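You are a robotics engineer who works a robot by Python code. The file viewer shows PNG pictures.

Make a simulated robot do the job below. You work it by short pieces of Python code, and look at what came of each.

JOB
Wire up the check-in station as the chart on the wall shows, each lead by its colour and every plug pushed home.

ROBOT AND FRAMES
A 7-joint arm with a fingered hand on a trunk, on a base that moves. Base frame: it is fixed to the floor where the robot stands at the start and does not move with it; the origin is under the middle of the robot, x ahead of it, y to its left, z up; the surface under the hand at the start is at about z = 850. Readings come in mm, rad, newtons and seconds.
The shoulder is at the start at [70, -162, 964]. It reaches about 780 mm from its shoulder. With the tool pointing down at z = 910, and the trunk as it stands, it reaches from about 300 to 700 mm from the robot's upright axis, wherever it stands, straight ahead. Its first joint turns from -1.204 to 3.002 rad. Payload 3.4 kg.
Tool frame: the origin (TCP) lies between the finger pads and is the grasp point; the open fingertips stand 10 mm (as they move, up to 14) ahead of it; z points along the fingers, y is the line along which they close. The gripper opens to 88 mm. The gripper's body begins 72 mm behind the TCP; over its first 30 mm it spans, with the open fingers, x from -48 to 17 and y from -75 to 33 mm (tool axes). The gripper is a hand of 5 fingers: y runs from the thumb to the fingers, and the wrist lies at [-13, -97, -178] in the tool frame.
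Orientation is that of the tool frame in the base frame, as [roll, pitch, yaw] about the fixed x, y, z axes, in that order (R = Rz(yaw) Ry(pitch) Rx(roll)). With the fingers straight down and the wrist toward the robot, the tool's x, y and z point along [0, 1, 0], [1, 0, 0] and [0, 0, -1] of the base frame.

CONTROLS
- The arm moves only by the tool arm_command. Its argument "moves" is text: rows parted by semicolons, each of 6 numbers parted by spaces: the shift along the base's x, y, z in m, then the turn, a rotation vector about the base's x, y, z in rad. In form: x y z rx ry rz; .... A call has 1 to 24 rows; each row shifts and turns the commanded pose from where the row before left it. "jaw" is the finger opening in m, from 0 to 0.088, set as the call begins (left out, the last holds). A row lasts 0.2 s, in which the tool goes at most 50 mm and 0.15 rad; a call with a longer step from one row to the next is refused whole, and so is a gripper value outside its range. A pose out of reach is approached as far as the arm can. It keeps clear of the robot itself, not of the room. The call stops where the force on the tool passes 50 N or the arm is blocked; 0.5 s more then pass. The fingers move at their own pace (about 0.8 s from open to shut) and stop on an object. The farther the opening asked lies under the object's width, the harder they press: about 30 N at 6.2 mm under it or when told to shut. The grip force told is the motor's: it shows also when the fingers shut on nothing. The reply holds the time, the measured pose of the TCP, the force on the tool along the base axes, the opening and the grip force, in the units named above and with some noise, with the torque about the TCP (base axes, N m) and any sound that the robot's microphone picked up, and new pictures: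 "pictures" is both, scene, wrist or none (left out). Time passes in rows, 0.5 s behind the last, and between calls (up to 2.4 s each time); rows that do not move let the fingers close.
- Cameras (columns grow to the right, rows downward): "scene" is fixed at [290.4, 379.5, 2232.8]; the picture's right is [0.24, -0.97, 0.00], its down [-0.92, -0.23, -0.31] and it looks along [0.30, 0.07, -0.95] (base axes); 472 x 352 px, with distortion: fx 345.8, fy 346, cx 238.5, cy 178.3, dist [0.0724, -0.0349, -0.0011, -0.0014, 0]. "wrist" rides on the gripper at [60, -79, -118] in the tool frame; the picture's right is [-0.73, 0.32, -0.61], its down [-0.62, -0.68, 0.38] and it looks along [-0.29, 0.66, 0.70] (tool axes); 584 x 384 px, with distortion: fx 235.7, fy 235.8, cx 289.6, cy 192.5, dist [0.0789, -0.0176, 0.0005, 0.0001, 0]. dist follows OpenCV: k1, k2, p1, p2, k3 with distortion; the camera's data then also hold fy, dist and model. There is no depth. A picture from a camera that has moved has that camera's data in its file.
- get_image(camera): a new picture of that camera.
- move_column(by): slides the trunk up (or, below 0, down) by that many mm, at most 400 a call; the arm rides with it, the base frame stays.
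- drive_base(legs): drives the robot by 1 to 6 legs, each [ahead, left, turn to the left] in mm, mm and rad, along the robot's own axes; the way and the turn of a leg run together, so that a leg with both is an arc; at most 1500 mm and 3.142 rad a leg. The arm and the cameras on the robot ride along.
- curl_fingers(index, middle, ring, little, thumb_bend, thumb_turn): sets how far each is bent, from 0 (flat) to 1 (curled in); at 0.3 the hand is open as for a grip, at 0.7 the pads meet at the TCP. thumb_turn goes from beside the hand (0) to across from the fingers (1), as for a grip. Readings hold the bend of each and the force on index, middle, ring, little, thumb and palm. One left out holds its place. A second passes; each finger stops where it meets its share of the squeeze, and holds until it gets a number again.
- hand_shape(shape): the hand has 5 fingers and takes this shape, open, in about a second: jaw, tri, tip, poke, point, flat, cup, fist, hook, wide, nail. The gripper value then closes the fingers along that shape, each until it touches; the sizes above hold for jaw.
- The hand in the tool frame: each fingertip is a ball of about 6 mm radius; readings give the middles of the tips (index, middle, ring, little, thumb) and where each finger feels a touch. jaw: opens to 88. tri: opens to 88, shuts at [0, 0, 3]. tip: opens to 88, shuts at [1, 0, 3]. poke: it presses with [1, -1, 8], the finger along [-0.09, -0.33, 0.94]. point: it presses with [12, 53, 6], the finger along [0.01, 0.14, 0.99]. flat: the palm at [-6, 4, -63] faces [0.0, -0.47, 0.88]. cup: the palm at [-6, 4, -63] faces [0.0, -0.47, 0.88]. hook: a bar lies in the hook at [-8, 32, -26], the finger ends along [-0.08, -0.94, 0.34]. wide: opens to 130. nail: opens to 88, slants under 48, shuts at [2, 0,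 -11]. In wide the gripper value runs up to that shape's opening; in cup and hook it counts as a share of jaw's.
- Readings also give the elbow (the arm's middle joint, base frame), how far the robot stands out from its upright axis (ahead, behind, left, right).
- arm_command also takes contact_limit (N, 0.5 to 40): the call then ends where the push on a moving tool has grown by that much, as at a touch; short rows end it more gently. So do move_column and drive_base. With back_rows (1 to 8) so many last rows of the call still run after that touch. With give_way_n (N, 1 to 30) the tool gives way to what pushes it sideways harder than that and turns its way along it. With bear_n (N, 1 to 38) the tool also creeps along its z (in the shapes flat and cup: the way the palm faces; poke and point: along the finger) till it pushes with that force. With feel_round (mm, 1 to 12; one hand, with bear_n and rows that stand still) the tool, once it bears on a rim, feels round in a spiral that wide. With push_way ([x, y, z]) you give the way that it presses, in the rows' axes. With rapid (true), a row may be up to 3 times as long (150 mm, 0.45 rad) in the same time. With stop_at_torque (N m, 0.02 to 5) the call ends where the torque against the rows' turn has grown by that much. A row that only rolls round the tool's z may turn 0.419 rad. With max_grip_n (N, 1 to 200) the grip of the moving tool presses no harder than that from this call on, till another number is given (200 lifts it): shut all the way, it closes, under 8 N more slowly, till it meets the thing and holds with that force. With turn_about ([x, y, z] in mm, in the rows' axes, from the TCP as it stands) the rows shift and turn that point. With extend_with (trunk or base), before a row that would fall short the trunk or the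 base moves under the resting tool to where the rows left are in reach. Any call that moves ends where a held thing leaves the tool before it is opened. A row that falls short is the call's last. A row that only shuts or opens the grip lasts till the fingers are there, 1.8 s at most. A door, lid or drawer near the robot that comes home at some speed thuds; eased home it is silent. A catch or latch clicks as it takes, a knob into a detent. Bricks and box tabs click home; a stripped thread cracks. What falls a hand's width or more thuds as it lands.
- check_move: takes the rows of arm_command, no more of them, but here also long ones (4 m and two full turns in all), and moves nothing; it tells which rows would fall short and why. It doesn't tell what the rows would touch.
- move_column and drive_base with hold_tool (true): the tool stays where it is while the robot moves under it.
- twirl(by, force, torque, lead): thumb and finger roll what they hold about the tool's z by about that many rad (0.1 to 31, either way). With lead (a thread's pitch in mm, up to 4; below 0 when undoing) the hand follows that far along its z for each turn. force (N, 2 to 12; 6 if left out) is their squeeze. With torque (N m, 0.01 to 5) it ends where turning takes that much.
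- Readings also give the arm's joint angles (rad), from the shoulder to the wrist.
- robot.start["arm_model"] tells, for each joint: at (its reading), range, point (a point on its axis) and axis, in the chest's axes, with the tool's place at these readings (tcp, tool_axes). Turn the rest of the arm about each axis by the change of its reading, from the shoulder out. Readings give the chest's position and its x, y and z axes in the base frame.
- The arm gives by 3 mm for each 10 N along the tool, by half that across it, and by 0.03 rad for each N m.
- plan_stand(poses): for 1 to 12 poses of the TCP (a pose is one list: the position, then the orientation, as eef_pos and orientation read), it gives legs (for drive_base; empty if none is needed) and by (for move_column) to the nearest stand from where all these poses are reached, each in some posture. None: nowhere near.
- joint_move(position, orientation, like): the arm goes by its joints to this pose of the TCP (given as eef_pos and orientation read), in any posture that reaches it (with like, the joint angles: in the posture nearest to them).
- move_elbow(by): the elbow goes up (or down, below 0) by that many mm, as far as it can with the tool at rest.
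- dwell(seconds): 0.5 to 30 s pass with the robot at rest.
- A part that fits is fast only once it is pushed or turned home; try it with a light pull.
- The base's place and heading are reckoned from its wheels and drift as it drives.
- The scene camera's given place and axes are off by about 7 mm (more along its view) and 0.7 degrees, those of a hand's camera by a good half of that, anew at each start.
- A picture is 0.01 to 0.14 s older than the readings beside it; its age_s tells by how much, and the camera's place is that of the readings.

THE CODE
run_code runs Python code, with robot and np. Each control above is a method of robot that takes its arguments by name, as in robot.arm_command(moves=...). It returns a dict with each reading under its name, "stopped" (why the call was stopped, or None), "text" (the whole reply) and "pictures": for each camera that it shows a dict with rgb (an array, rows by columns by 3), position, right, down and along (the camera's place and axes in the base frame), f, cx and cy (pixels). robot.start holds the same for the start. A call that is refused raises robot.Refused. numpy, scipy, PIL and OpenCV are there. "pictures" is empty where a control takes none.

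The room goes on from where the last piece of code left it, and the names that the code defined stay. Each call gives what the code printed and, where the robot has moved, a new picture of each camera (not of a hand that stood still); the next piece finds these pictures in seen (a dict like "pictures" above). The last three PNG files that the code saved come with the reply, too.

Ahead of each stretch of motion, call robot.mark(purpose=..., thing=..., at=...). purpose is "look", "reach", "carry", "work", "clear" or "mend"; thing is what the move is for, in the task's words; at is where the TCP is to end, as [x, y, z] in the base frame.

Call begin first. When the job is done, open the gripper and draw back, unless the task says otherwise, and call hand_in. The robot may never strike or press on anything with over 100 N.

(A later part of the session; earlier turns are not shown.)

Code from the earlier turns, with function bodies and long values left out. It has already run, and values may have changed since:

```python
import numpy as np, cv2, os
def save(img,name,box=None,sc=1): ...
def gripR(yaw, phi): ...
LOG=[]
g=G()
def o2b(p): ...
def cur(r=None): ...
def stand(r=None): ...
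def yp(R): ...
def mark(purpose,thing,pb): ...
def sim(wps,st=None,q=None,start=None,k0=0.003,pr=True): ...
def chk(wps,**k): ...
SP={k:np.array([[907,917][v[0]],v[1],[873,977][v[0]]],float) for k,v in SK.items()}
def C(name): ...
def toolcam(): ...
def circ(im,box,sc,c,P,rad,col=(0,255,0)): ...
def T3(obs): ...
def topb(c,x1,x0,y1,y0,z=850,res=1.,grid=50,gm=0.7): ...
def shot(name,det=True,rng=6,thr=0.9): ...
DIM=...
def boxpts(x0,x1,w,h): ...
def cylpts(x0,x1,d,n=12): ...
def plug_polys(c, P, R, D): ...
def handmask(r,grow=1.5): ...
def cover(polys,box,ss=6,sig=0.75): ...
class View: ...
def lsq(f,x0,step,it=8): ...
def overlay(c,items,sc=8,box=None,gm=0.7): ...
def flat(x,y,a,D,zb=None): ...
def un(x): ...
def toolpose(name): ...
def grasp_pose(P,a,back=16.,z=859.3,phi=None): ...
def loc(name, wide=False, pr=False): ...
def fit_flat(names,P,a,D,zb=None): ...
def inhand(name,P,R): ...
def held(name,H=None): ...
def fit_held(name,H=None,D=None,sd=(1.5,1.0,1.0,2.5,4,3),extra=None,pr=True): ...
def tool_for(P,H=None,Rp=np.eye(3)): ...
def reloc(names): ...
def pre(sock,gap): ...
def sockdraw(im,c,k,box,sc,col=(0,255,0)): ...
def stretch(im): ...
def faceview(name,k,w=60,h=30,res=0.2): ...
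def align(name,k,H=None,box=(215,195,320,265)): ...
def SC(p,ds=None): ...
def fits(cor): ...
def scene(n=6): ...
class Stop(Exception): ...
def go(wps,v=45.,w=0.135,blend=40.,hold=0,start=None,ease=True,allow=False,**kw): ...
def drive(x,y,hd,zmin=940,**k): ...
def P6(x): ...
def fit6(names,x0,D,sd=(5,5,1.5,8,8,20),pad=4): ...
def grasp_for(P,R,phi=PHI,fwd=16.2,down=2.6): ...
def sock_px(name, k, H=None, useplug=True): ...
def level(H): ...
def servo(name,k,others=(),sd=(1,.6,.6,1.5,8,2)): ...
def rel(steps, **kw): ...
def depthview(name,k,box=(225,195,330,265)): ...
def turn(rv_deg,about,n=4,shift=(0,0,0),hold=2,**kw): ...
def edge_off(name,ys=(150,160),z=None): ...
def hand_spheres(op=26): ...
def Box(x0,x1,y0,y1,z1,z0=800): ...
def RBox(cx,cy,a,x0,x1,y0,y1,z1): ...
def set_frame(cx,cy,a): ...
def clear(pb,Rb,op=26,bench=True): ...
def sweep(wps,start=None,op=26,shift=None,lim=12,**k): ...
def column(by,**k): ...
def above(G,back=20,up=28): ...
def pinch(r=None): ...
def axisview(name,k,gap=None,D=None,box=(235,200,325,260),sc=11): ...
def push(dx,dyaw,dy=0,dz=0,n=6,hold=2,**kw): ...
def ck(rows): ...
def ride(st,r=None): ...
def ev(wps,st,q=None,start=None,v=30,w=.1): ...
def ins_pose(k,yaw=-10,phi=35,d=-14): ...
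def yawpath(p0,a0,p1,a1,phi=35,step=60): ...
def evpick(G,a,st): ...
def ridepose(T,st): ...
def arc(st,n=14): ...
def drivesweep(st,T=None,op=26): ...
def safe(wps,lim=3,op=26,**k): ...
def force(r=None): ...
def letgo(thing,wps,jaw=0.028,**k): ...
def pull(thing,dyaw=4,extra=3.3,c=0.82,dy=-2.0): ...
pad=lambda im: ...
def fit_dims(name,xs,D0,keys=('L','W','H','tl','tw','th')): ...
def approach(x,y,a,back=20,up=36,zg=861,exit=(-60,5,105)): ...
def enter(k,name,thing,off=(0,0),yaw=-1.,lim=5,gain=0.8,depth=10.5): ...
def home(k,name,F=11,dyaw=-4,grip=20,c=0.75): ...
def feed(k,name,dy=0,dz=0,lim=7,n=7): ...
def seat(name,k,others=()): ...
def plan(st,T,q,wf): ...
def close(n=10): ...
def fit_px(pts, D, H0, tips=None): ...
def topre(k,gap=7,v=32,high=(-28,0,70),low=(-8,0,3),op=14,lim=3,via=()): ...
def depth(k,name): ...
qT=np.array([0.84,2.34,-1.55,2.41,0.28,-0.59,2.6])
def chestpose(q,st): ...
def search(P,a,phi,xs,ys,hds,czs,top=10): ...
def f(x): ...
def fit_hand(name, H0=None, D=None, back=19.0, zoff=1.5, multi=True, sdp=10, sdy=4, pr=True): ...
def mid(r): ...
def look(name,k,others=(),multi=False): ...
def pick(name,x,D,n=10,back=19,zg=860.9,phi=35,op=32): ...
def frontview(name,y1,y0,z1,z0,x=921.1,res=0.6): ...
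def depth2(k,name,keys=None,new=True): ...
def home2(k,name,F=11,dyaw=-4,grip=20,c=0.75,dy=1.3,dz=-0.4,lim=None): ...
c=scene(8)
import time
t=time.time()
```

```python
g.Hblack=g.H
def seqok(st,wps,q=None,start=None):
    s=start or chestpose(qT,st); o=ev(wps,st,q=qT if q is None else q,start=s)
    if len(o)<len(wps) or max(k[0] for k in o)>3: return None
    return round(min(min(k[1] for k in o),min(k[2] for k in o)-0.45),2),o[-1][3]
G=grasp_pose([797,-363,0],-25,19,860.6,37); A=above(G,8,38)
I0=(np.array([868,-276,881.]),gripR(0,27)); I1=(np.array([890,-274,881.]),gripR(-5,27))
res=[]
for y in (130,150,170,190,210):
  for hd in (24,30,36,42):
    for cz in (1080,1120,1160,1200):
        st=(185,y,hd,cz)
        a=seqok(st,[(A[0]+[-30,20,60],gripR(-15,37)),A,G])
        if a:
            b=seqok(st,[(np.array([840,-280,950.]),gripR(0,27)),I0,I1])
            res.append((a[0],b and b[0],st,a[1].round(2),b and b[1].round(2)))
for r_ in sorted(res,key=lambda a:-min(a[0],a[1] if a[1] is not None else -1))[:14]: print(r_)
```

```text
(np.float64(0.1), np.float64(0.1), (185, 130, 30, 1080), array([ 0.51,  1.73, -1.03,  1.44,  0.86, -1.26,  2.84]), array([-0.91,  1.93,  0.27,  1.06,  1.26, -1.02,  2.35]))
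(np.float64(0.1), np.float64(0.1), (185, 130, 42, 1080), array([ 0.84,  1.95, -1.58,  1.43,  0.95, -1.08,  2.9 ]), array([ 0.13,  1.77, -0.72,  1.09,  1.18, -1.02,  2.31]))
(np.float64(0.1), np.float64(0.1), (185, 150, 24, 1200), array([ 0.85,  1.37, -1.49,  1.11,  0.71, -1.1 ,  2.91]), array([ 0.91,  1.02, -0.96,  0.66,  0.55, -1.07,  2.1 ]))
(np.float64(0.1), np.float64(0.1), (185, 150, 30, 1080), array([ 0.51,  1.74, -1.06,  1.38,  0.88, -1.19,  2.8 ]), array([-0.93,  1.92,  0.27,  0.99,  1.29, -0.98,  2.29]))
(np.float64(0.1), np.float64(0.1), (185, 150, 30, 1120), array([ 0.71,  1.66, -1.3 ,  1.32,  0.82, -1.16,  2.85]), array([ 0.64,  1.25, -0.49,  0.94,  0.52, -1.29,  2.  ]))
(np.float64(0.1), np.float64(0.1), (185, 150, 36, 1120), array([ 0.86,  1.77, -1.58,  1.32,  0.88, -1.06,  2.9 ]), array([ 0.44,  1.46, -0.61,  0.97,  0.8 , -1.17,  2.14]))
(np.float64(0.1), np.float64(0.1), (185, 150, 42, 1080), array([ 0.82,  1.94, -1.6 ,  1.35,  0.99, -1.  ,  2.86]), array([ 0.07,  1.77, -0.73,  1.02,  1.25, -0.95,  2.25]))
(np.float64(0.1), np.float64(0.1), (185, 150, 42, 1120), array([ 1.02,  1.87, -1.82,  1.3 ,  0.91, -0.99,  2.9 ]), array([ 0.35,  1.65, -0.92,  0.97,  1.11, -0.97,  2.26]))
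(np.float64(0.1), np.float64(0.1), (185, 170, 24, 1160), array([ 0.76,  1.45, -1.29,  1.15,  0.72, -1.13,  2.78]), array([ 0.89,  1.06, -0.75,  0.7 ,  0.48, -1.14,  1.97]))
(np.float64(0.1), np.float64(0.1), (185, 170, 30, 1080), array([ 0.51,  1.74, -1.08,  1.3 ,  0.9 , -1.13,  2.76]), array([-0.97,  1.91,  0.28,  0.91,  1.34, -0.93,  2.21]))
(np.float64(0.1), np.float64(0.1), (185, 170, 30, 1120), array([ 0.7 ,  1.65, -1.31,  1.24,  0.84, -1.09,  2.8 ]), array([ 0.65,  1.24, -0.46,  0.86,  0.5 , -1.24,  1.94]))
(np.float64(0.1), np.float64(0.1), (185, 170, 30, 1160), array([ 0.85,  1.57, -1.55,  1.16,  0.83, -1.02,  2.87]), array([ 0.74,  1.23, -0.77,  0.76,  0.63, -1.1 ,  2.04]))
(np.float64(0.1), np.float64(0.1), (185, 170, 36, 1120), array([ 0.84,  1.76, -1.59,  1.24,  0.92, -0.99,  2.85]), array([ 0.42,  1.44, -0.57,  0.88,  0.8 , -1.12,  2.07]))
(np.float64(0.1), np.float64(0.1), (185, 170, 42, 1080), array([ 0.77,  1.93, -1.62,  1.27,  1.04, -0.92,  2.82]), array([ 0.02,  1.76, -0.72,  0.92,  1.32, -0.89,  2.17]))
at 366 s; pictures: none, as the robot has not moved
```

```python
st=(183,172,33,1125)
qG=seqok(st,[(A[0]+[-30,20,60],gripR(-15,37)),A,G])[1]; print(qG.round(2))
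for P,a in [((600,-270,1030),-10),((580,-260,1030),-5),((560,-250,1030),0),((560,-250,1030),-15),((540,-250,1030),0),((540,-250,1030),-20),((520,-240,1000),-10),((580,-260,1060),-5),((560,-260,1080),-10)]:
    o=ev([(G[0]+[-8,3,45],G[1]),(np.array(P,float),gripR(a,37))],st,q=qG,start=G)
    print(P,a,[(round(k[0],1),round(k[1],2)) for k in o],o[-1][3].round(2))
print([ (r['time_s'],r['chest position'][2],r['trunk travel']) for r in LOG[-3:]])
```

```text
[ 0.78  1.69 -1.48  1.21  0.89 -1.02  2.83]
(600, -270, 1030) -10 [(0.0, np.float64(0.17)), (np.float64(7.5), np.float64(0.0))] [ 0.94  2.57 -1.39  2.29  0.88 -1.1   2.71]
(580, -260, 1030) -5 [(0.0, np.float64(0.17)), (np.float64(51.1), np.float64(0.0))] [ 0.98  2.57 -1.44  2.38  0.84 -1.01  2.65]
(560, -250, 1030) 0 [(0.0, np.float64(0.17)), (np.float64(98.4), np.float64(0.0))] [ 0.98  2.57 -1.49  2.46  0.8  -0.89  2.6 ]
(560, -250, 1030) -15 [(0.0, np.float64(0.17)), (np.float64(41.3), np.float64(0.0))] [ 0.96  2.57 -1.39  2.46  0.88 -1.23  2.82]
(540, -250, 1030) 0 [(0.0, np.float64(0.17)), (np.float64(128.3), np.float64(0.0))] [ 0.99  2.57 -1.53  2.51  0.78 -0.84  2.58]
(540, -250, 1030) -20 [(0.0, np.float64(0.17)), (np.float64(50.8), np.float64(0.0))] [ 0.97  2.57 -1.39  2.51  0.91 -1.3   2.88]
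(520, -240, 1000) -10 [(0.0, np.float64(0.17)), (np.float64(65.4), np.float64(0.0))] [ 1.02  2.57 -1.62  2.51  0.64 -1.12  2.85]
(580, -260, 1060) -5 [(0.0, np.float64(0.17)), (np.float64(71.0), np.float64(0.0))] [ 1.    2.57 -1.33  2.36  0.98 -1.04  2.53]
(560, -260, 1080) -10 [(0.0, np.float64(0.17)), (np.float64(91.1), np.float64(0.0))] [ 1.05  2.57 -1.25  2.41  1.08 -1.18  2.5 ]
Traceback (most recent call last):
  File "code210", line 7, in <module>
    print([ (r['time_s'],r['chest position'][2],r['trunk travel']) for r in LOG[-3:]])
                                                ~^^^^^^^^^^^^^^^^
KeyError: 'trunk travel'
at 366 s; pictures: none, as the robot has not moved
```

```python
for st in [(185,160,24,1150),(185,170,22,1150),(185,160,24,1130),(185,170,27,1140)]:
    a=seqok(st,[(A[0]+[-30,20,60],gripR(-15,37)),A,G]); print(st,a)
    if not a: continue
    qG=a[1]
    for P,a in [((560,-350,st[3]-90),-25),((540,-345,st[3]-90),-30),((560,-350,st[3]-40),-25),((580,-330,st[3]-40),-20)]:
        T=(np.array(P,float),gripR(a,37))
        o=ev([(G[0]+[-8,3,45],G[1]),T,(np.array([840,-280,950.]),gripR(0,27)),I0,I1],st,q=qG,start=G)
        print('   ',P,a,[(round(float(k[0]),1),round(float(k[1]),2)) for k in o],o[1][3].round(2),o[-1][3].round(2))
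```

```text
(185, 160, 24, 1150) (np.float64(0.1), array([ 0.73986651,  1.46652619, -1.23034722,  1.21039775,  0.70617299,
       -1.187112  ,  2.78753834]))
    (560, -350, 1060) -25 [(0.0, 0.13), (0.0, 0.11), (0.0, 0.09), (0.0, 0.09), (0.0, 0.21)] [ 0.85  2.45 -1.28  2.19  0.97 -1.22  2.79] [ 0.87  1.08 -0.7   0.78  0.45 -1.21  1.99]
    (540, -345, 1060) -30 [(0.0, 0.13), (0.0, 0.07), (0.0, 0.08), (0.0, 0.08), (0.0, 0.2)] [ 0.84  2.48 -1.28  2.24  0.99 -1.29  2.87] [ 0.86  1.07 -0.68  0.78  0.44 -1.21  1.98]
    (560, -350, 1110) -25 [(0.0, 0.13), (0.0, 0.04), (0.0, 0.04), (0.0, 0.05), (0.0, 0.19)] [ 0.83  2.52 -1.13  2.14  1.12 -1.25  2.64] [ 0.81  1.04 -0.54  0.78  0.35 -1.23  1.93]
    (580, -330, 1110) -20 [(0.0, 0.13), (0.0, 0.08), (0.0, 0.05), (0.0, 0.05), (0.0, 0.19)] [ 0.83  2.49 -1.09  2.17  1.11 -1.24  2.62] [ 0.81  1.04 -0.54  0.78  0.35 -1.23  1.93]
(185, 170, 22, 1150) (np.float64(0.1), array([ 0.72831074,  1.41631812, -1.15950391,  1.16386503,  0.67209901,
       -1.1913586 ,  2.72851821]))
    (560, -350, 1060) -25 [(0.0, 0.13), (0.0, 0.1), (0.0, 0.07), (0.0, 0.07), (0.0, 0.23)] [ 0.82  2.41 -1.25  2.16  0.97 -1.21  2.78] [ 0.92  1.01 -0.67  0.71  0.39 -1.18  1.93]
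    (540, -345, 1060) -30 [(0.0, 0.13), (0.0, 0.07), (0.0, 0.06), (0.0, 0.06), (0.0, 0.22)] [ 0.82  2.44 -1.25  2.21  0.99 -1.28  2.86] [ 0.91  1.   -0.65  0.71  0.38 -1.18  1.92]
    (560, -350, 1110) -25 [(0.0, 0.13), (0.0, 0.08), (0.0, 0.02), (0.0, 0.02), (0.0, 0.2)] [ 0.81  2.48 -1.11  2.11  1.12 -1.24  2.63] [ 0.88  0.97 -0.51  0.71  0.29 -1.2   1.88]
    (580, -330, 1110) -20 [(0.0, 0.13), (0.0, 0.08), (0.0, 0.02), (0.0, 0.03), (0.0, 0.2)] [ 0.81  2.45 -1.06  2.14  1.11 -1.24  2.61] [ 0.88  0.98 -0.52  0.71  0.29 -1.2   1.88]
(185, 160, 24, 1130) (np.float64(0.1), array([ 0.67090022,  1.49892126, -1.10548604,  1.2519734 ,  0.70779075,
       -1.23019147,  2.74910203]))
    (560, -350, 1040) -25 [(0.0, 0.1), (0.0, 0.1), (0.0, 0.02), (0.0, 0.02), (0.0, 0.14)] [ 0.81  2.46 -1.28  2.19  0.97 -1.19  2.81] [ 0.85  1.08 -0.59  0.83  0.4  -1.27  1.93]
    (540, -345, 1040) -30 [(0.0, 0.1), (0.0, 0.06), (0.0, 0.01), (0.0, 0.01), (0.0, 0.14)] [ 0.8   2.49 -1.28  2.24  1.   -1.26  2.89] [ 0.84  1.07 -0.56  0.83  0.38 -1.27  1.92]
    (560, -350, 1090) -25 [(0.0, 0.1), (0.0, 0.03), (13.9, 0.0), (11.0, 0.0), (0.0, 0.12)] [ 0.8   2.53 -1.14  2.14  1.13 -1.21  2.66] [ 0.8   1.03 -0.42  0.83  0.29 -1.29  1.88]
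    (580, -330, 1090) -20 [(0.0, 0.1), (0.0, 0.06), (12.2, 0.0), (9.6, 0.0), (0.0, 0.12)] [ 0.8   2.5  -1.09  2.17  1.12 -1.21  2.64] [ 0.8   1.04 -0.43  0.83  0.3  -1.29  1.88]
(185, 170, 27, 1140) (np.float64(0.1), array([ 0.72991276,  1.55218825, -1.29315257,  1.20145491,  0.77802407,
       -1.11870982,  2.79558049]))
    (560, -350, 1050) -25 [(0.0, 0.21), (0.0, 0.05), (0.0, 0.05), (0.0, 0.18), (0.0, 0.24)] [ 0.87  2.51 -1.36  2.14  0.96 -1.15  2.76] [ 0.84  1.18 -0.75  0.79  0.56 -1.18  1.99]
    (540, -345, 1050) -30 [(0.0, 0.21), (0.0, 0.03), (0.0, 0.03), (0.0, 0.18), (0.0, 0.23)] [ 0.86  2.54 -1.36  2.2   0.98 -1.23  2.83] [ 0.83  1.18 -0.73  0.79  0.54 -1.18  1.99]
    (560, -350, 1100) -25 [(0.0, 0.21), (6.7, 0.0), (6.0, 0.0), (0.0, 0.17), (0.0, 0.22)] [ 0.85  2.57 -1.22  2.1   1.12 -1.18  2.6 ] [ 0.79  1.16 -0.63  0.79  0.49 -1.2   1.96]
    (580, -330, 1100) -20 [(0.0, 0.21), (0.0, 0.01), (0.0, 0.01), (0.0, 0.17), (0.0, 0.22)] [ 0.85  2.55 -1.18  2.13  1.11 -1.17  2.59] [ 0.79  1.16 -0.63  0.79  0.49 -1.2   1.96]
at 366 s; pictures: none, as the robot has not moved
```

```python
st=(184,165,25)
T=ridepose((np.array([735,-330,975.]),gripR(-18,35)),st); print(T[0].round(),yp(T[1]))
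p_,R_=cur()
wps=[(p_+[-20,0,50],R_),T]
sim(wps); safe(wps,op=32,lim=-1)
mark('clear','black lead, first plug',T[0])
rel([(1.2,0,0.6),(0,0,0)],jaw=0.032)
go(wps,v=38,blend=25)
drivesweep(st,op=32)
save(seat('k7','cVID'),'a.png')
```

```text
[813.  97. 975.] (np.float64(-7.1), np.float64(35.0), np.float64(-0.0))
   [864.  83. 929.] err 0.0 marg 0.27 [ 0.9   1.53 -1.29  1.14  0.9  -1.14  2.27] elbow [ 538.  161. 1174.] low 1138.0
   [813.  97. 975.] err 0.0 marg 0.17 [ 0.87  1.78 -1.32  1.63  0.77 -1.24  2.74] elbow [ 489.  126. 1222.] low 1174.0
   clearance: all over 12
t 367.3 tcp [883.4  82.6 881.2] yaw/tilt/roll [-2.0, 23.4, -0.2] F [0.1 0.2 0.2] w 31.4 gf 0.0 q [ 0.87  1.38 -1.31  0.9   0.91 -1.04  2.24] stop: None
     joints allow a turn about the tool's z of: [0.349, -1.047]
     stops so far: 1, the hardest at 54 N
    [0.0, 0.1, 0.0, 0.1, 0.1, 0.0] [0.0, 21.9, 2.9] [0.7, -23.9, 1.8]
t 368.9 tcp [812.9  97.2 974.6] yaw/tilt/roll [-7.0, 35.0, 0.3] F [-0.2  0.5 -0.4] w 32.4 gf 0.0 q [ 0.86  1.79 -1.31  1.65  0.77 -1.25  2.75] stop: None
     joints allow a turn about the tool's z of: [0.873, -1.745]
     stops so far: 1, the hardest at 54 N
   drive: clearance (47, 'f_pinRR', 16, [787.0, -102.0, 975.0]) base x max 189 hand [[813.0, 97.0, 975.0], [781.0, -135.0, 975.0], [735.0, -330.0, 975.0]]
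k7  cPOW(-0.5,2.2|0.56) cVID(-0.2,1.2|0.34) USB1(-0.5,0.5|0.85) USB2(-0.2,0.2|0.84) USB3(0.2,0.0|0.79) cLAN(-0.5,-1.8|0.38) scPOW(-0.8,0.5|0.97) scLAN(-0.8,0.0|0.96) cam(-0.8,-0.2|0.97) sign(-1.5,-0.8|0.93)
   seat cVID [-0.7 -0.2  0.2  1.  -1.3 -2. ] 0.45
at 369 s; pictures: scene, wrist, a.png
```

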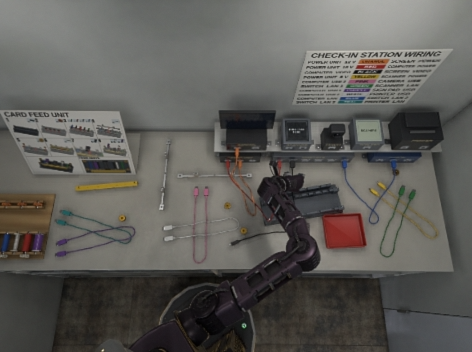

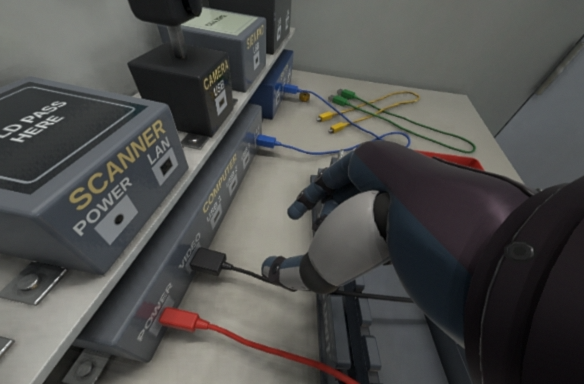

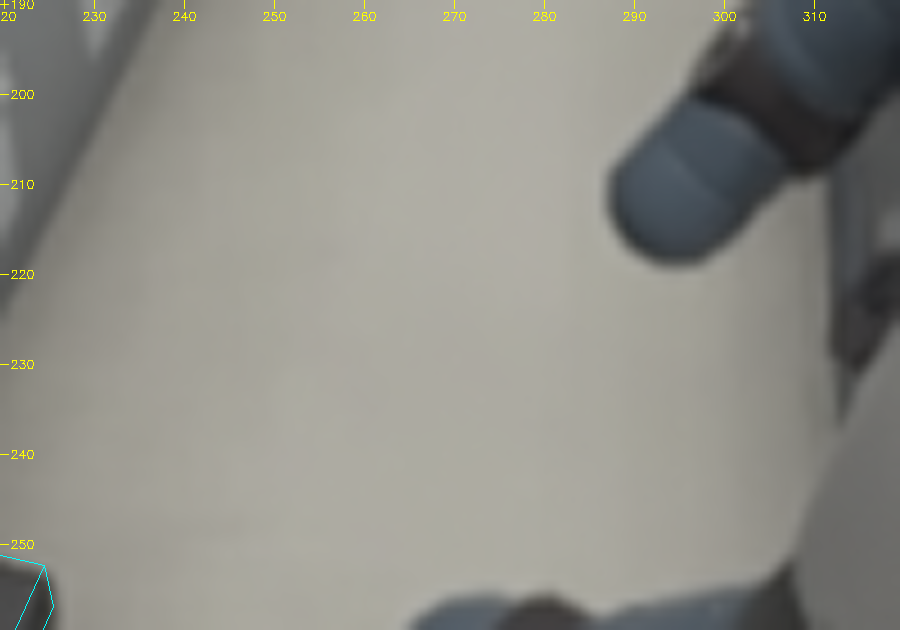

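```python
mark('reach','green lead, first plug',[780,-355,861])
drive(*st)
shot('g1',rng=10,thr=.85); reloc(['g1'])
D=DIM['l']; x,e=fit_flat(['g1'],[797,-363,0],-25,D); print(x.round(1),e)
save(overlay(C('g1'),[flat(*x,D)+(D,)]),'a.png')
```

```text
t 371.4 tcp [ 736.4 -328.4  974.2] yaw/tilt/roll [-17.9, 34.8, 0.3] F [-0.3 -0.1 -0.6] w 32.4 gf 0.0 q [ 0.86  1.79 -1.31  1.65  0.77 -1.25  2.74] stop: None
     stops so far: 1, the hardest at 54 N
   stand [ 181.2  165.5   25.2 1191.7]
g1  LAN2(-0.2,-1.0|0.54) LAN3(-1.0,-1.5|0.97) prLAN(-0.8,-1.2|0.98)
   odo 0.27 [2.6 1.7 0. ] rms 0.43
[ 792.  -360.4  -25.5] 0.3289289891524692
at 371 s; pictures: scene, wrist, a.png
```

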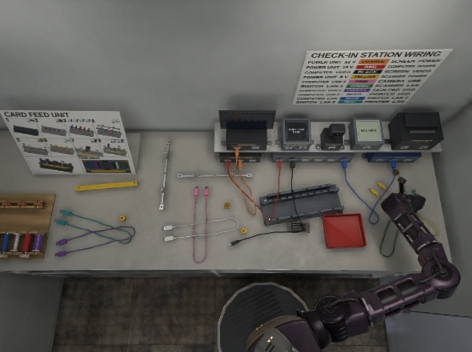

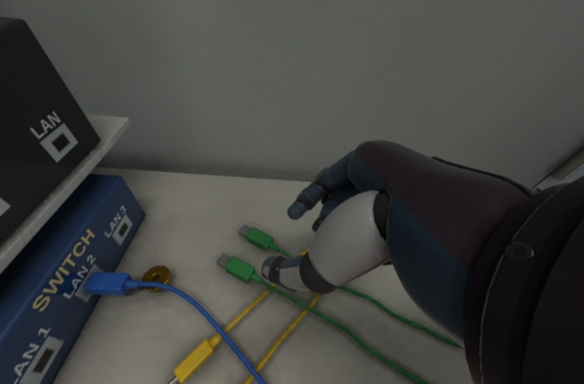

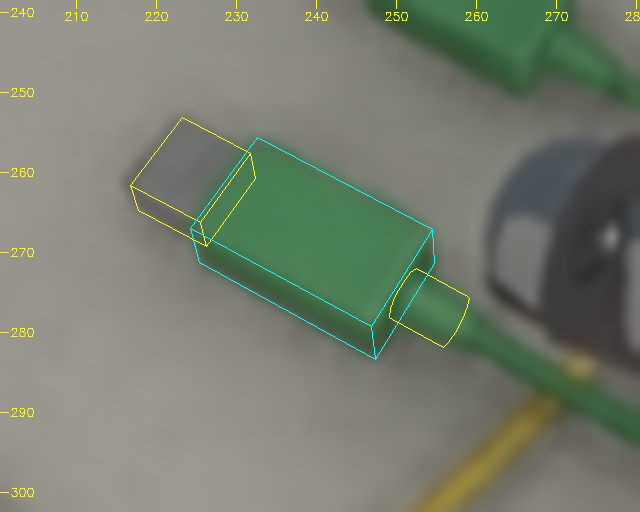

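```python
G=grasp_pose([x[0],x[1],0],x[2],20,860.7,37); A=above(G,8,36)
sim([A,G]); safe([A,G],op=30,lim=1)
mark('reach','green lead, first plug',G[0])
go([A],v=30,jaw=0.030,hold=1)
shot('g2',rng=4); loc('g2',pr=True); x2,e=fit_flat(['g2'],x,x[2],D); print(x2.round(1),e)
save(overlay(C('g2'),[flat(*x2,D)+(D,)]),'a.png')
```

```text
[ 767. -348.  897.] err 0.0 marg 0.14 [ 0.8   1.51 -1.37  1.25  0.74 -1.16  2.86] elbow [ 477. -212. 1165.] low 1165.0
   [ 774. -352.  861.] err 0.0 marg 0.12 [ 0.75  1.41 -1.39  1.1   0.73 -1.08  2.88] elbow [ 492. -198. 1140.] low 1140.0
   clearance: all over 12
t 372.6 tcp [ 764.5 -346.6  898.5] yaw/tilt/roll [-25.2, 37.1, -0.0] F [ 0.6 -0.4 -0.5] w 30.9 gf 0.1 q [ 0.8   1.54 -1.37  1.3   0.73 -1.17  2.88] stop: None
     joints allow a turn about the tool's z of: [1.396, -1.745]
     stops so far: 1, the hardest at 54 N
g2  LAN2(1.0,0.5|0.48) LAN3(0.2,0.0|0.98)
   loc g2 [-0.  -0.1  0.1] [ 0.01 -0.    0.01] rms 0.04
[ 792.  -360.1  -24.6] 0.3363360454744839
at 373 s; pictures: scene, wrist, a.png
```

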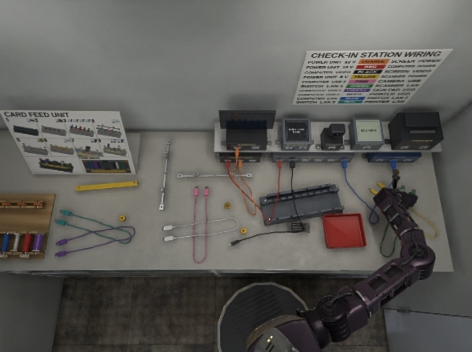

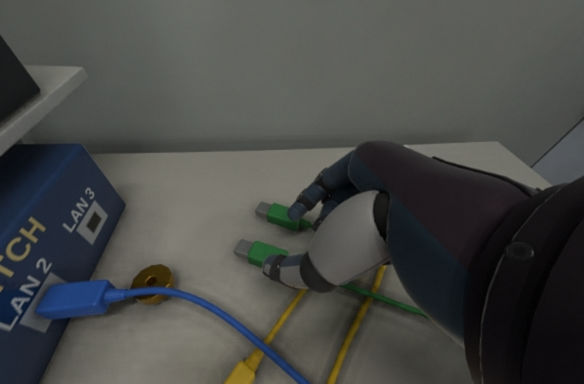

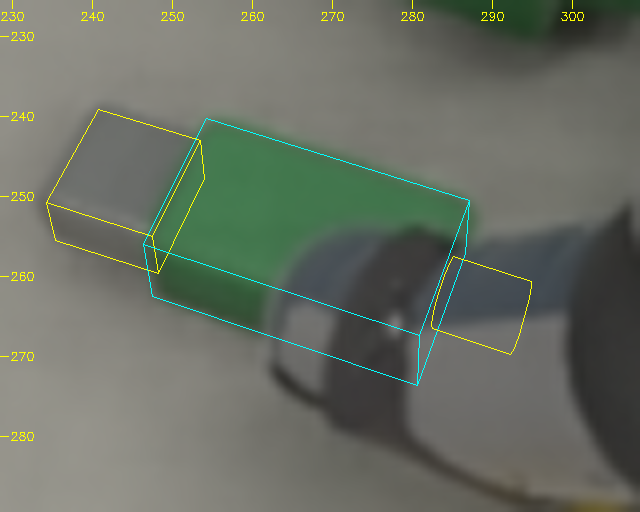

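```python
save(pick('g2',x2,D,n=17,back=20,zg=860.7,phi=37,op=30),'a.png')
```

```text
clearance: all over 12
t 374.3 tcp [ 774.1 -350.9  859.4] yaw/tilt/roll [-25.1, 37.1, 0.1] F [0.7 0.7 0.9] w 30.9 gf 0.1 q [ 0.75  1.43 -1.39  1.14  0.72 -1.08  2.89] stop: None
     touch: [-, -, -, -, [-3.9, -23.5, 9.8]]
     joints allow a turn about the tool's z of: [1.047, -1.571]
     stops so far: 1, the hardest at 54 N
t 375.0 tcp [ 774.5 -350.8  859.8] yaw/tilt/roll [-25.1, 37.1, 0.1] F [-0.5  0.3  0.3] w 31.0 gf 0.0 q [ 0.75  1.43 -1.39  1.14  0.72 -1.08  2.89] stop: None
     joints allow a turn about the tool's z of: [1.047, -1.571]
     stops so far: 1, the hardest at 54 N
    [0.1, 0.1, 0.1, 0.0, 0.1, 0.1] [0.3, 21.0, 3.2] [-0.7, -22.4, 2.7]
t 376.4 tcp [ 774.2 -351.1  859.8] yaw/tilt/roll [-25.2, 37.1, -0.0] F [-0.1 -0.1  1.7] w 14.3 gf 7.3 q [ 0.75  1.43 -1.39  1.14  0.72 -1.08  2.89] stop: None
     mean force: [0.11, 0.41, 0.23]
     touch: [[1.9, 8.9, 2.8], -, -, -, [1.0, -7.1, 1.8]]
     joints allow a turn about the tool's z of: [1.047, -1.571]
     stops so far: 1, the hardest at 54 N
t 377.4 tcp [ 774.3 -351.   859.8] yaw/tilt/roll [-25.2, 37.1, -0.0] F [ 0.4 -0.5  0.2] w 14.1 gf 7.8 q [ 0.75  1.43 -1.39  1.14  0.72 -1.08  2.89] stop: None
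     mean force: [-0.05, 0.07, 0.01]
     touch: [[0.9, 8.9, 3.6], -, -, -, [0.5, -6.6, 2.1]]
     joints allow a turn about the tool's z of: [1.047, -1.571]
     stops so far: 1, the hardest at 54 N
    [6.5, 0.0, 0.1, 0.0, 6.5, 0.0] [0.1, 13.2, 2.5] [-0.4, -11.1, 2.3]
    [6.5, 0.0, 0.1, 0.0, 6.5, 0.0] [0.1, 13.2, 2.5] [-0.4, -11.1, 2.3]
g2_g  LAN3(-0.5,-2.2|0.98)
   hand: pinch in plug [-18.5  -0.2   1.7] rpy [-1.5  2.5  3. ] line 1.2 rms 0.38
   WEAK GRIP
at 377 s; pictures: scene, wrist, a.png
```

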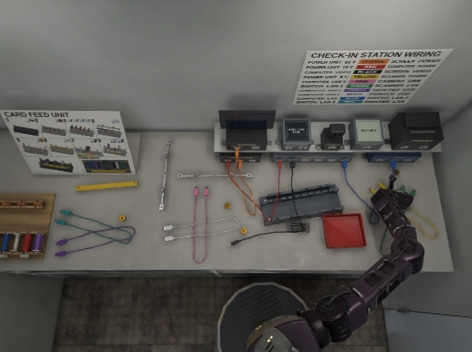

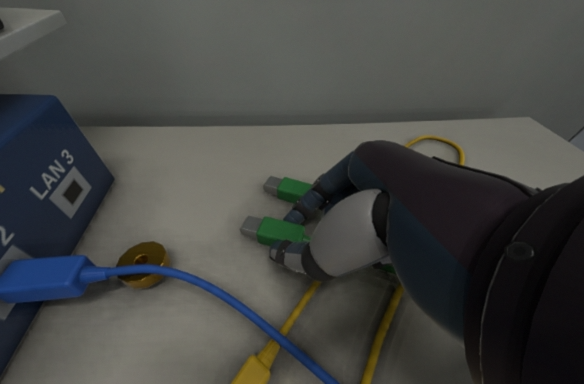

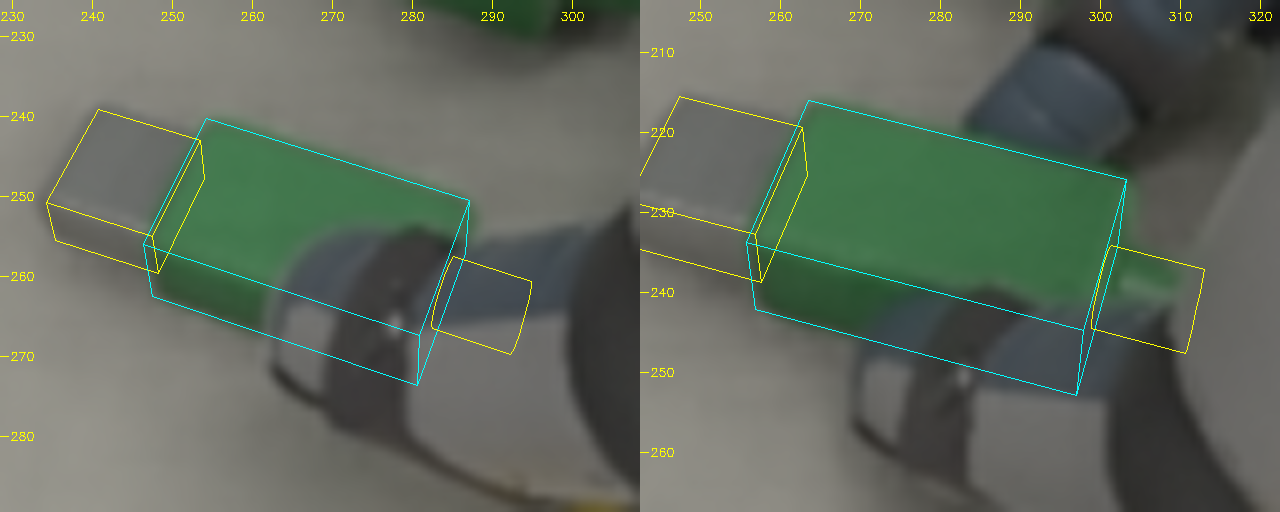

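```python
p_,R_=cur()
mark('carry','green lead, first plug',SP['LAN1']+[-35,-2,5])
r=go([(p_+[-3,1,14],R_),(p_+[-18,4,60],R_)],v=16,blend=10,jaw=0.0,max_grip_n=17)
print(r['finger forces'])
shot('g3',det=False); H=fit_hand('g3',g.H); save(overlay(C('g3'),[held('g3',H)+(D,)]),'a.png')
```

```text
t 379.0 tcp [ 755.7 -347.3  921.3] yaw/tilt/roll [-24.6, 37.0, 0.0] F [-0.5 -0.2  0.1] w 14.1 gf 7.5 q [ 0.78  1.61 -1.33  1.4   0.74 -1.21  2.86] stop: None
     touch: [[0.9, 9.1, 2.6], -, -, -, [-0.5, -6.7, 2.0]]
     joints allow a turn about the tool's z of: [0.873, -1.92]
     stops so far: 1, the hardest at 54 N
[6.4, 0.0, 0.0, 0.1, 6.3, 0.0]
   hand: pinch in plug [-18.9  -0.7   2.2] rpy [-0.6 -9.7  0.9] line 1.2 rms 0.57
at 379 s; pictures: scene, wrist, a.png
```

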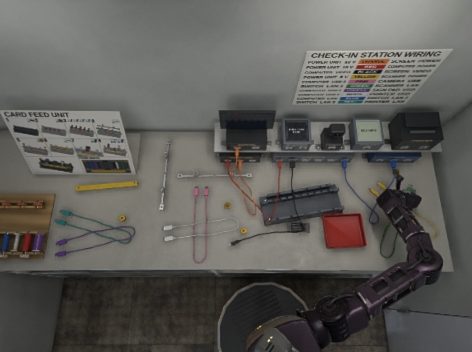

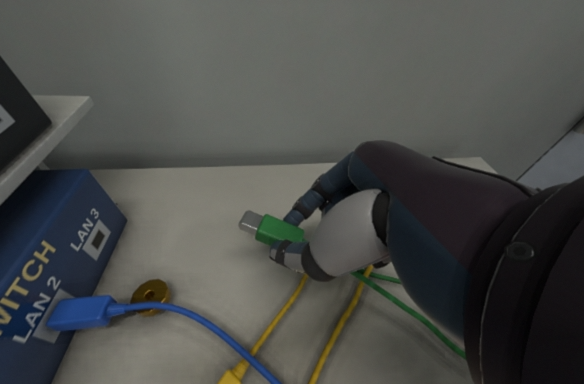

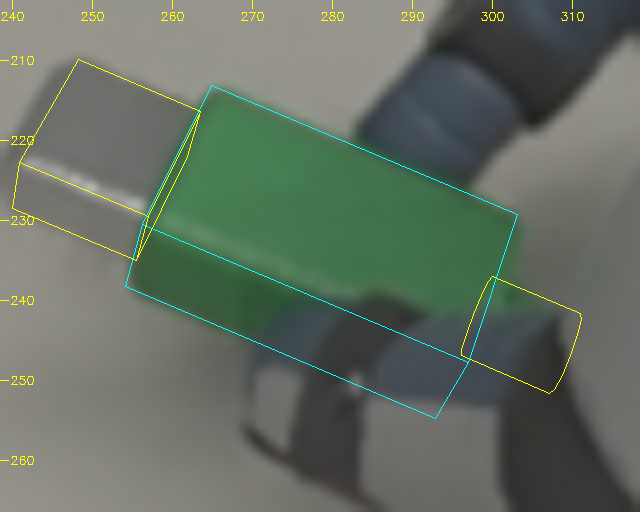

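```python
prev=None
for r in LOG:
    gf=r.get('gripper_force',0)
    if prev is None or abs(gf-prev)>1.2:
        p=o2b(r['eef_pos']); print(r['time_s'],p.round(),'gf',gf,'w',r['grip_width'],r.get('finger forces'),r.get('shape'))
    prev=gf
print(g.r['text'])
```

```text
3.2 [ 696. -153. 1159.] gf 0.1 w 30.9 [0.1, 0.0, 0.0, 0.0, 0.0, 0.0] tip
29.6 [750.  73. 894.] gf 10.1 w 2.7 [9.2, 0.1, 0.0, 0.1, 10.0, 0.0] tip
33.5 [708.  74. 894.] gf 24.4 w 2.3 [25.1, 0.0, 0.0, 0.0, 10.7, 0.1] tip
36.9 [696.  76. 952.] gf 0.0 w 31.1 [0.0, 0.0, 0.0, 0.0, 0.0, 0.1] tip
43.3 [ 804. -130.  860.] gf 7.9 w 6.9 [15.6, 0.0, 0.1, 0.0, 17.7, 0.0] tip
58.8 [871. 141. 880.] gf 25.5 w 1.1 [17.1, 0.1, 0.0, 0.9, 23.9, 0.0] tip
60.3 [873. 142. 880.] gf 28.1 w 4.2 [0.0, 0.1, 0.0, 0.1, 1.5, 0.1] tip
70.1 [767. 102. 940.] gf 0.2 w 33.7 [0.0, 0.1, 0.1, 0.1, 0.0, 0.0] tip
73.4 [764.  72. 912.] gf 10.0 w 9.4 [8.9, 0.0, 0.0, 0.1, 8.9, 0.1] tip
83.9 [885. 141. 881.] gf 17.0 w 9.3 [14.0, 0.0, 0.0, 0.0, 14.4, 0.0] tip
92.8 [886. 142. 879.] gf 24.8 w 7.4 [20.6, 0.0, 0.0, 0.0, 22.9, 0.1] tip
98.1 [892. 142. 881.] gf 10.0 w 7.4 [9.7, 0.0, 0.1, 0.0, 11.2, 0.0] tip
100.1 [890. 141. 879.] gf 0.0 w 28.0 [0.0, 0.1, 0.0, 0.1, 0.0, 0.0] tip
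110.1 [ 818. -155.  862.] gf 9.7 w 10.4 [8.6, 0.1, 0.0, 0.0, 8.6, 0.1] tip
129.5 [881. 361. 885.] gf 16.7 w 9.1 [16.0, 0.0, 0.3, 0.0, 16.5, 0.0] tip
130.4 [881. 362. 885.] gf 10.2 w 8.9 [9.7, 0.0, 0.9, 0.0, 9.5, 0.0] tip
135.9 [887. 362. 884.] gf 16.8 w 8.9 [15.6, 0.1, 0.0, 0.0, 16.6, 0.0] tip
139.4 [873. 363. 886.] gf 10.0 w 8.8 [9.3, 0.0, 0.1, 0.0, 9.2, 0.0] tip
149.1 [887. 361. 885.] gf 22.5 w 7.1 [22.7, 0.1, 0.1, 0.0, 21.3, 0.1] tip
150.3 [888. 364. 884.] gf 15.7 w 7.1 [16.4, 0.1, 0.0, 0.0, 13.3, 0.0] tip
152.4 [888. 363. 884.] gf 18.8 w 6.9 [19.8, 0.0, 0.0, 0.0, 16.6, 0.1] tip
155.4 [889. 363. 883.] gf 14.1 w 8.2 [15.5, 0.0, 0.0, 0.1, 13.2, 0.0] tip
159.3 [887. 361. 883.] gf 0.1 w 25.7 [0.0, 0.0, 0.0, 0.1, 0.0, 0.1] tip
169.7 [882. 146. 877.] gf 14.1 w 8.4 [12.6, 0.0, 0.0, 0.1, 12.4, 0.0] tip
171.9 [888. 146. 878.] gf 16.1 w 8.2 [15.3, 0.1, 0.0, 0.0, 17.1, 0.1] tip
175.4 [880. 146. 877.] gf 0.0 w 29.4 [0.0, 0.0, 0.0, 0.0, 0.1, 0.0] tip
184.3 [570. 388. 862.] gf 12.9 w 12.7 [11.6, 0.0, 0.0, 0.0, 11.6, 0.0] tip
194.0 [ 740.  147. 1113.] gf 13.6 w 12.6 [11.6, 0.0, 0.0, 0.1, 11.9, 0.1] tip
206.5 [ 891. -125.  883.] gf 19.9 w 11.1 [19.6, 0.0, 0.0, 0.0, 19.2, 0.1] tip
208.7 [ 883. -124.  882.] gf 0.0 w 31.6 [0.0, 0.1, 0.1, 0.1, 0.0, 0.1] tip
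216.5 [583. 234. 860.] gf 8.2 w 9.1 [7.9, 0.0, 0.0, 0.0, 9.6, 0.0] tip
227.1 [ 878. -327.  879.] gf 18.1 w 8.4 [17.8, 0.0, 0.0, 0.0, 17.9, 0.0] tip
231.0 [ 888. -328.  881.] gf 19.9 w 8.4 [19.1, 0.0, 0.0, 0.0, 21.9, 0.1] tip
233.3 [ 883. -328.  878.] gf 0.0 w 31.4 [0.1, 0.0, 0.1, 0.0, 0.0, 0.0] tip
245.0 [543. 186. 862.] gf 11.7 w 8.6 [10.9, 0.0, 0.1, 0.1, 10.9, 0.0] tip
255.8 [675. 431. 998.] gf 8.5 w 6.1 [7.6, 0.1, 0.1, 0.0, 7.6, 0.0] tip
263.0 [880. 305. 882.] gf 12.5 w 8.3 [11.5, 0.1, 0.0, 0.0, 11.2, 0.0] tip
265.0 [885. 307. 882.] gf 16.1 w 8.3 [15.1, 0.0, 0.0, 0.1, 15.5, 0.0] tip
267.2 [876. 306. 881.] gf 0.0 w 24.1 [0.0, 0.1, 0.0, 0.0, 0.1, 0.1] tip
283.8 [559. 142. 859.] gf 7.9 w 9.5 [6.8, 0.0, 0.1, 0.1, 10.0, 0.1] tip
289.1 [ 737.  151. 1047.] gf 4.0 w 9.6 [1.5, 0.0, 0.1, 0.0, 1.4, 0.1] tip
299.7 [776. 390. 876.] gf 0.1 w 27.1 [0.1, 0.0, 0.0, 0.0, 0.0, 0.1] tip
306.6 [781. 401. 867.] gf 10.0 w 8.2 [9.2, 0.0, 0.0, 0.1, 9.3, 0.0] tip
315.5 [898. 315. 972.] gf 11.9 w 7.3 [12.2, 0.0, 0.0, 0.1, 11.0, 0.0] tip
317.9 [905. 316. 974.] gf 16.0 w 6.5 [18.3, 0.1, 0.1, 0.1, 15.5, 0.0] tip
319.1 [909. 317. 974.] gf 14.7 w 5.2 [15.7, 0.0, 0.0, 0.1, 15.3, 0.1] tip
321.5 [902. 315. 971.] gf 0.0 w 25.8 [0.1, 0.1, 0.0, 0.0, 0.1, 0.1] tip
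339.0 [544. 671. 863.] gf 18.2 w 14.4 [16.3, 0.0, 0.1, 0.1, 16.5, 0.1] tip
365.1 [889.  83. 882.] gf 19.8 w 13.6 [17.8, 0.0, 0.0, 0.0, 19.6, 0.1] tip
367.3 [884.  83. 881.] gf 0.0 w 31.4 [0.0, 0.1, 0.0, 0.1, 0.1, 0.0] tip
376.4 [ 774. -351.  860.] gf 7.3 w 14.3 [11.8, 0.0, 0.1, 0.0, 11.8, 0.0] tip
time_s: 379.0
eef_pos: [814.5, -159.9, 921.3]
orientation: [-3.141, -0.646, -0.19]
ft_force: [-0.4, -0.3, 0.1]
moment: [-0.01, 0.04, -0.02]
grip_width: 14.1
gripper_force: 7.5
shape: tip
bend: [0.64, 1.0, 1.0, 1.0, 0.65, 1.0]
finger forces: [6.4, 0.0, 0.0, 0.1, 6.3, 0.0]
fingertips: [[0.1, 13.2, 2.5], [-6.7, -2.2, -49.5], [-20.3, -4.7, -54.2], [-30.8, -4.8, -58.8], [-0.4, -11.1, 2.3]]
touch: [[0.9, 9.1, 2.6], -, -, -, [-0.5, -6.7, 2.0]]
joint angles: [0.785, 1.614, -1.328, 1.4, 0.737, -1.206, 2.862]
elbow: [497.2, -112.0, 1184.2]
joints allow a turn about the tool's z of: [0.873, -1.92]
trunk travel left (down, up): [-677.0, 263.0]
robot x, y, heading: [135.2, 202.8, 0.679]
stands out: [369.0, 261.0, 261.0, 730.0]
chest position: [137.2, 202.8, 1190.5]
chest axes: [[0.7802, 0.6256, 0.0001], [-0.6256, 0.7802, 0.0028], [0.0017, -0.0023, 1.0]]
stops so far: 1, the hardest at 54 N
at 379 s; pictures: none, as the robot has not moved
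```

```python
g.H=g.H0=level(H)
p_,R_=cur(); st=stand()
for P,a,ph in [((570,-350,1100),-25,37),((590,-350,1100),-22,50),((600,-350,1100),-20,58),((600,-350,1120),-15,65),((620,-350,1140),-15,60),((580,-370,1120),-20,55)]:
    T=(np.array(P,float),gripR(a,ph))
    o=ev([T],st,start=cur()); print(P,a,ph,[(round(float(k[0]),1),round(float(k[1]),2)) for k in o],o[-1][3].round(2),chk([T])[:60])
```

```text
(570, -350, 1100) -25 37 [(0.0, 0.1)] [ 0.86  2.43 -1.29  2.13  0.97 -1.22  2.76] every row is in reach
(590, -350, 1100) -22 50 [(6.1, 0.0)] [ 1.05  2.4  -1.42  2.2   0.65 -1.22  2.93] every row is in reach
(600, -350, 1100) -20 58 [(23.3, 0.0)] [ 1.25  2.39 -1.54  2.22  0.45 -1.24  2.96] every row is in reach
(600, -350, 1120) -15 65 [(27.9, 0.0)] [ 1.39  2.46 -1.58  2.23  0.33 -1.13  2.92] every row is in reach
(620, -350, 1140) -15 60 [(9.0, 0.0)] [ 1.17  2.41 -1.4   2.17  0.53 -1.11  2.89] every row is in reach
(580, -370, 1120) -20 55 [(9.8, 0.0)] [ 1.14  2.48 -1.46  2.17  0.58 -1.11  2.88] every row is in reach
at 379 s; pictures: scene, wrist
```

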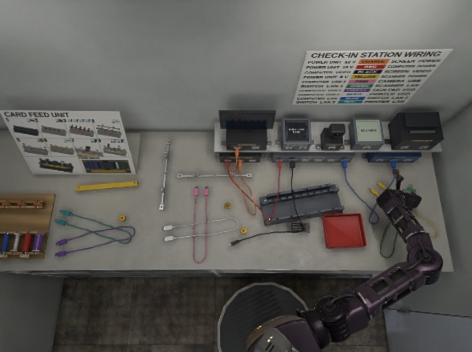

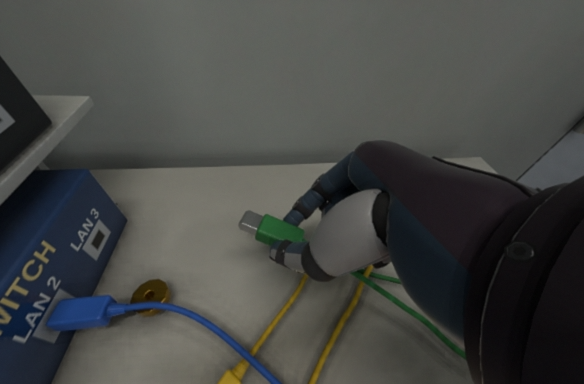

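```python
r=rel([(0,0,1),(0,0,1)],jaw=0.0,max_grip_n=19)
if r['gripper_force']>14:
    T=(np.array([600,-348,1110.]),gripR(-16,50))
    sim([T]); safe([T],op=14)
    go([T],v=32)
    shot('g4',det=False); H=fit_hand('g4',g.H); save(overlay(C('g4'),[held('g4',H)+(D,)]),'a.png')
```

```text
t 379.8 tcp [ 755.7 -349.7  923. ] yaw/tilt/roll [-24.6, 37.0, -0.1] F [ 0.6 -0.4  0.8] w 14.8 gf 8.5 q [ 0.79  1.61 -1.32  1.4   0.74 -1.2   2.86] stop: None
     touch: [[1.4, 9.0, 3.9], -, -, -, [0.4, -7.0, 1.7]]
     joints allow a turn about the tool's z of: [0.873, -1.92]
     stops so far: 1, the hardest at 54 N
    [7.3, 0.0, 0.0, 0.0, 7.2, 0.1] [1.2, 11.8, 2.5] [-0.4, -11.1, 2.3]
at 380 s; pictures: scene, wrist
```

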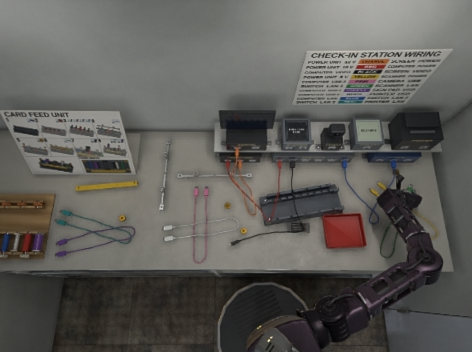

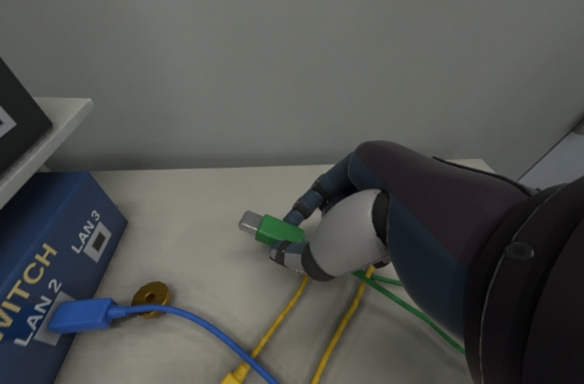

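```python
r=robot.get_image(camera='wrist'); print(r['time_s'],r.get('gripper_force'),r.get('finger forces'),r.get('grip_width'),r.get('bend'))
for r in LOG:
    if 213<r['time_s']<232 or 243<r['time_s']<266 or 281<r['time_s']<300: print(r['time_s'],o2b(r['eef_pos']).round(),r['gripper_force'],r['grip_width'],r['finger forces'],r['bend'],r['fingertips'][0],r['fingertips'][4],r.get('touch'))
```

```text
Traceback (most recent call last):
  File "code220", line 2, in <module>
    r=robot.get_image(camera='wrist'); print(r['time_s'],r.get('gripper_force'),r.get('finger forces'),r.get('grip_width'),r.get('bend'))
                                             ~^^^^^^^^^^
KeyError: 'time_s'
at 380 s; pictures: none, as the robot has not moved
```

```python
print(r.keys()); print(r.get('text'))
for r in LOG:
    if 213<r['time_s']<232 or 243<r['time_s']<266 or 281<r['time_s']<300: print(r['time_s'],o2b(r['eef_pos']).round(),r['gripper_force'],r['grip_width'],r['finger forces'],r['bend'],r['fingertips'][0],r['fingertips'][4])
```

```text
dict_keys(['stopped', 'text', 'taken', 'pictures'])
taken
213.1 [586. 222. 896.] 0.0 32.6 [0.0, 0.0, 0.0, 0.0, 0.1, 0.1] [0.55, 0.93, 0.95, 0.96, 0.54, 1.0] [0.2, 22.1, 2.6] [-0.4, -23.0, 1.9]
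214.4 [583. 234. 860.] 0.0 32.6 [0.3, 0.1, 0.0, 0.0, 0.2, 0.1] [0.55, 0.93, 0.95, 0.96, 0.54, 1.0] [0.2, 22.1, 2.6] [-0.4, -23.0, 1.9]
215.2 [583. 234. 860.] 0.1 18.1 [0.6, 0.1, 0.1, 0.1, 0.0, 0.0] [0.62, 0.93, 0.95, 0.96, 0.6, 1.0] [0.5, 13.3, 3.4] [-0.3, -17.5, 1.7]
216.5 [583. 234. 860.] 8.2 9.1 [7.9, 0.0, 0.0, 0.0, 9.6, 0.0] [0.66, 0.99, 1.0, 1.0, 0.63, 1.0] [1.7, 8.9, 3.8] [-0.4, -13.8, 2.4]
220.3 [ 775. -125. 1015.] 8.2 9.6 [8.1, 0.0, 0.1, 0.0, 8.2, 0.1] [0.66, 1.0, 1.0, 1.0, 0.63, 1.0] [1.7, 8.9, 3.8] [0.1, -14.6, 1.1]
222.3 [ 768. -327. 1013.] 8.2 10.1 [8.0, 0.1, 0.0, 0.0, 7.8, 0.0] [0.66, 1.0, 1.0, 1.0, 0.62, 1.0] [1.7, 8.9, 3.8] [0.1, -14.9, 1.8]
224.7 [ 868. -327.  880.] 8.2 8.5 [7.6, 0.0, 0.0, 0.1, 7.5, 0.1] [0.66, 1.0, 1.0, 1.0, 0.63, 1.0] [1.7, 8.9, 3.8] [0.7, -13.6, 1.2]
227.1 [ 878. -327.  879.] 18.1 8.4 [17.8, 0.0, 0.0, 0.0, 17.9, 0.0] [0.66, 1.0, 1.0, 1.0, 0.63, 1.0] [1.7, 8.9, 3.8] [0.6, -13.1, 2.3]
229.0 [ 882. -329.  879.] 17.7 7.7 [17.5, 0.0, 0.1, 0.1, 17.7, 0.0] [0.66, 1.0, 1.0, 1.0, 0.63, 1.0] [1.7, 8.9, 3.8] [-1.3, -12.9, 1.5]
231.0 [ 888. -328.  881.] 19.9 8.4 [19.1, 0.0, 0.0, 0.0, 21.9, 0.1] [0.66, 1.0, 1.0, 1.0, 0.62, 1.0] [0.8, 9.0, 3.2] [-2.2, -13.2, 1.5]
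243.5 [543. 186. 862.] 0.1 24.6 [0.1, 0.0, 0.0, 0.0, 0.1, 0.0] [0.58, 0.93, 0.95, 0.96, 0.59, 1.0] [-0.2, 18.6, 3.2] [-0.5, -19.2, 3.0]
245.0 [543. 186. 862.] 11.7 8.6 [10.9, 0.0, 0.1, 0.1, 10.9, 0.0] [0.67, 0.97, 0.99, 1.0, 0.66, 1.0] [1.2, 8.6, 2.5] [-0.3, -9.8, 1.0]
250.9 [740. 130. 998.] 12.3 8.6 [10.4, 0.1, 0.1, 0.1, 10.5, 0.0] [0.67, 1.0, 1.0, 1.0, 0.66, 1.0] [3.3, 8.5, 3.1] [1.8, -9.2, 1.8]
254.6 [676. 431. 998.] 12.2 6.0 [13.4, 0.0, 0.0, 0.0, 13.5, 0.1] [0.67, 1.0, 1.0, 1.0, 0.67, 1.0] [7.7, 8.4, 4.0] [1.8, -9.2, 1.8]
255.8 [675. 431. 998.] 8.5 6.1 [7.6, 0.1, 0.1, 0.0, 7.6, 0.0] [0.66, 1.0, 1.0, 1.0, 0.68, 1.0] [1.0, 10.1, 3.3] [3.5, -9.6, 2.7]
259.1 [864. 307. 880.] 7.7 7.6 [7.8, 0.1, 0.0, 0.1, 7.8, 0.0] [0.67, 1.0, 1.0, 1.0, 0.67, 1.0] [0.5, 8.9, 2.8] [1.5, -9.7, 3.4]
261.5 [876. 305. 881.] 8.1 7.6 [8.2, 0.0, 0.0, 0.1, 7.0, 0.0] [0.66, 1.0, 1.0, 1.0, 0.67, 1.0] [0.5, 8.9, 2.8] [-0.7, -10.1, 2.3]
263.0 [880. 305. 882.] 12.5 8.3 [11.5, 0.1, 0.0, 0.0, 11.2, 0.0] [0.66, 1.0, 1.0, 1.0, 0.67, 1.0] [1.3, 9.5, 2.9] [-2.1, -9.1, 2.3]
265.0 [885. 307. 882.] 16.1 8.3 [15.1, 0.0, 0.0, 0.1, 15.5, 0.0] [0.66, 1.0, 1.0, 1.0, 0.67, 1.0] [1.3, 9.5, 2.9] [-1.7, -8.1, 1.2]
281.9 [557. 143. 861.] 0.0 25.7 [1.0, 0.1, 0.0, 0.0, 2.6, 0.0] [0.57, 0.93, 0.95, 0.96, 0.58, 1.0] [-0.4, 18.9, 4.2] [0.0, -19.8, 3.7]
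282.7 [559. 143. 860.] 0.2 11.3 [0.8, 0.0, 0.0, 0.1, 6.1, 0.0] [0.66, 0.93, 0.95, 0.96, 0.64, 1.0] [0.5, 9.5, 2.3] [0.7, -13.8, 2.4]
283.8 [559. 142. 859.] 7.9 9.5 [6.8, 0.0, 0.1, 0.1, 10.0, 0.1] [0.69, 0.99, 0.99, 1.0, 0.64, 1.0] [1.7, 7.4, 3.8] [1.2, -12.2, 2.1]
289.1 [ 737.  151. 1047.] 4.0 9.6 [1.5, 0.0, 0.1, 0.0, 1.4, 0.1] [0.71, 0.98, 1.0, 1.0, 0.65, 1.0] [1.1, 4.5, 2.4] [1.4, -9.8, 2.1]
290.1 [ 746.  151. 1051.] 3.0 5.1 [1.8, 0.1, 0.0, 0.0, 1.9, 0.0] [0.7, 0.98, 1.0, 1.0, 0.66, 1.0] [1.7, 5.7, 2.7] [1.4, -9.8, 2.1]
293.5 [ 674.  438. 1050.] 3.7 2.5 [3.0, 0.0, 0.1, 0.0, 3.0, 0.0] [0.7, 0.98, 1.0, 1.0, 0.67, 1.0] [0.4, 5.0, 2.6] [1.3, -9.5, 3.3]
295.4 [675. 437. 942.] 3.5 2.5 [3.1, 0.1, 0.2, 0.0, 3.3, 0.0] [0.7, 0.98, 1.0, 1.0, 0.67, 1.0] [0.4, 5.0, 2.6] [1.3, -9.5, 3.3]
297.6 [776. 391. 864.] 3.8 2.8 [3.5, 0.0, 0.0, 0.0, 3.5, 0.0] [0.7, 0.98, 1.0, 1.0, 0.67, 1.0] [0.4, 5.0, 2.6] [0.1, -9.6, 1.6]
299.7 [776. 390. 876.] 0.1 27.1 [0.1, 0.0, 0.0, 0.0, 0.0, 0.1] [0.56, 0.93, 0.95, 0.97, 0.58, 1.0] [0.1, 19.8, 4.4] [0.0, -21.2, 3.0]
at 380 s; pictures: none, as the robot has not moved
```

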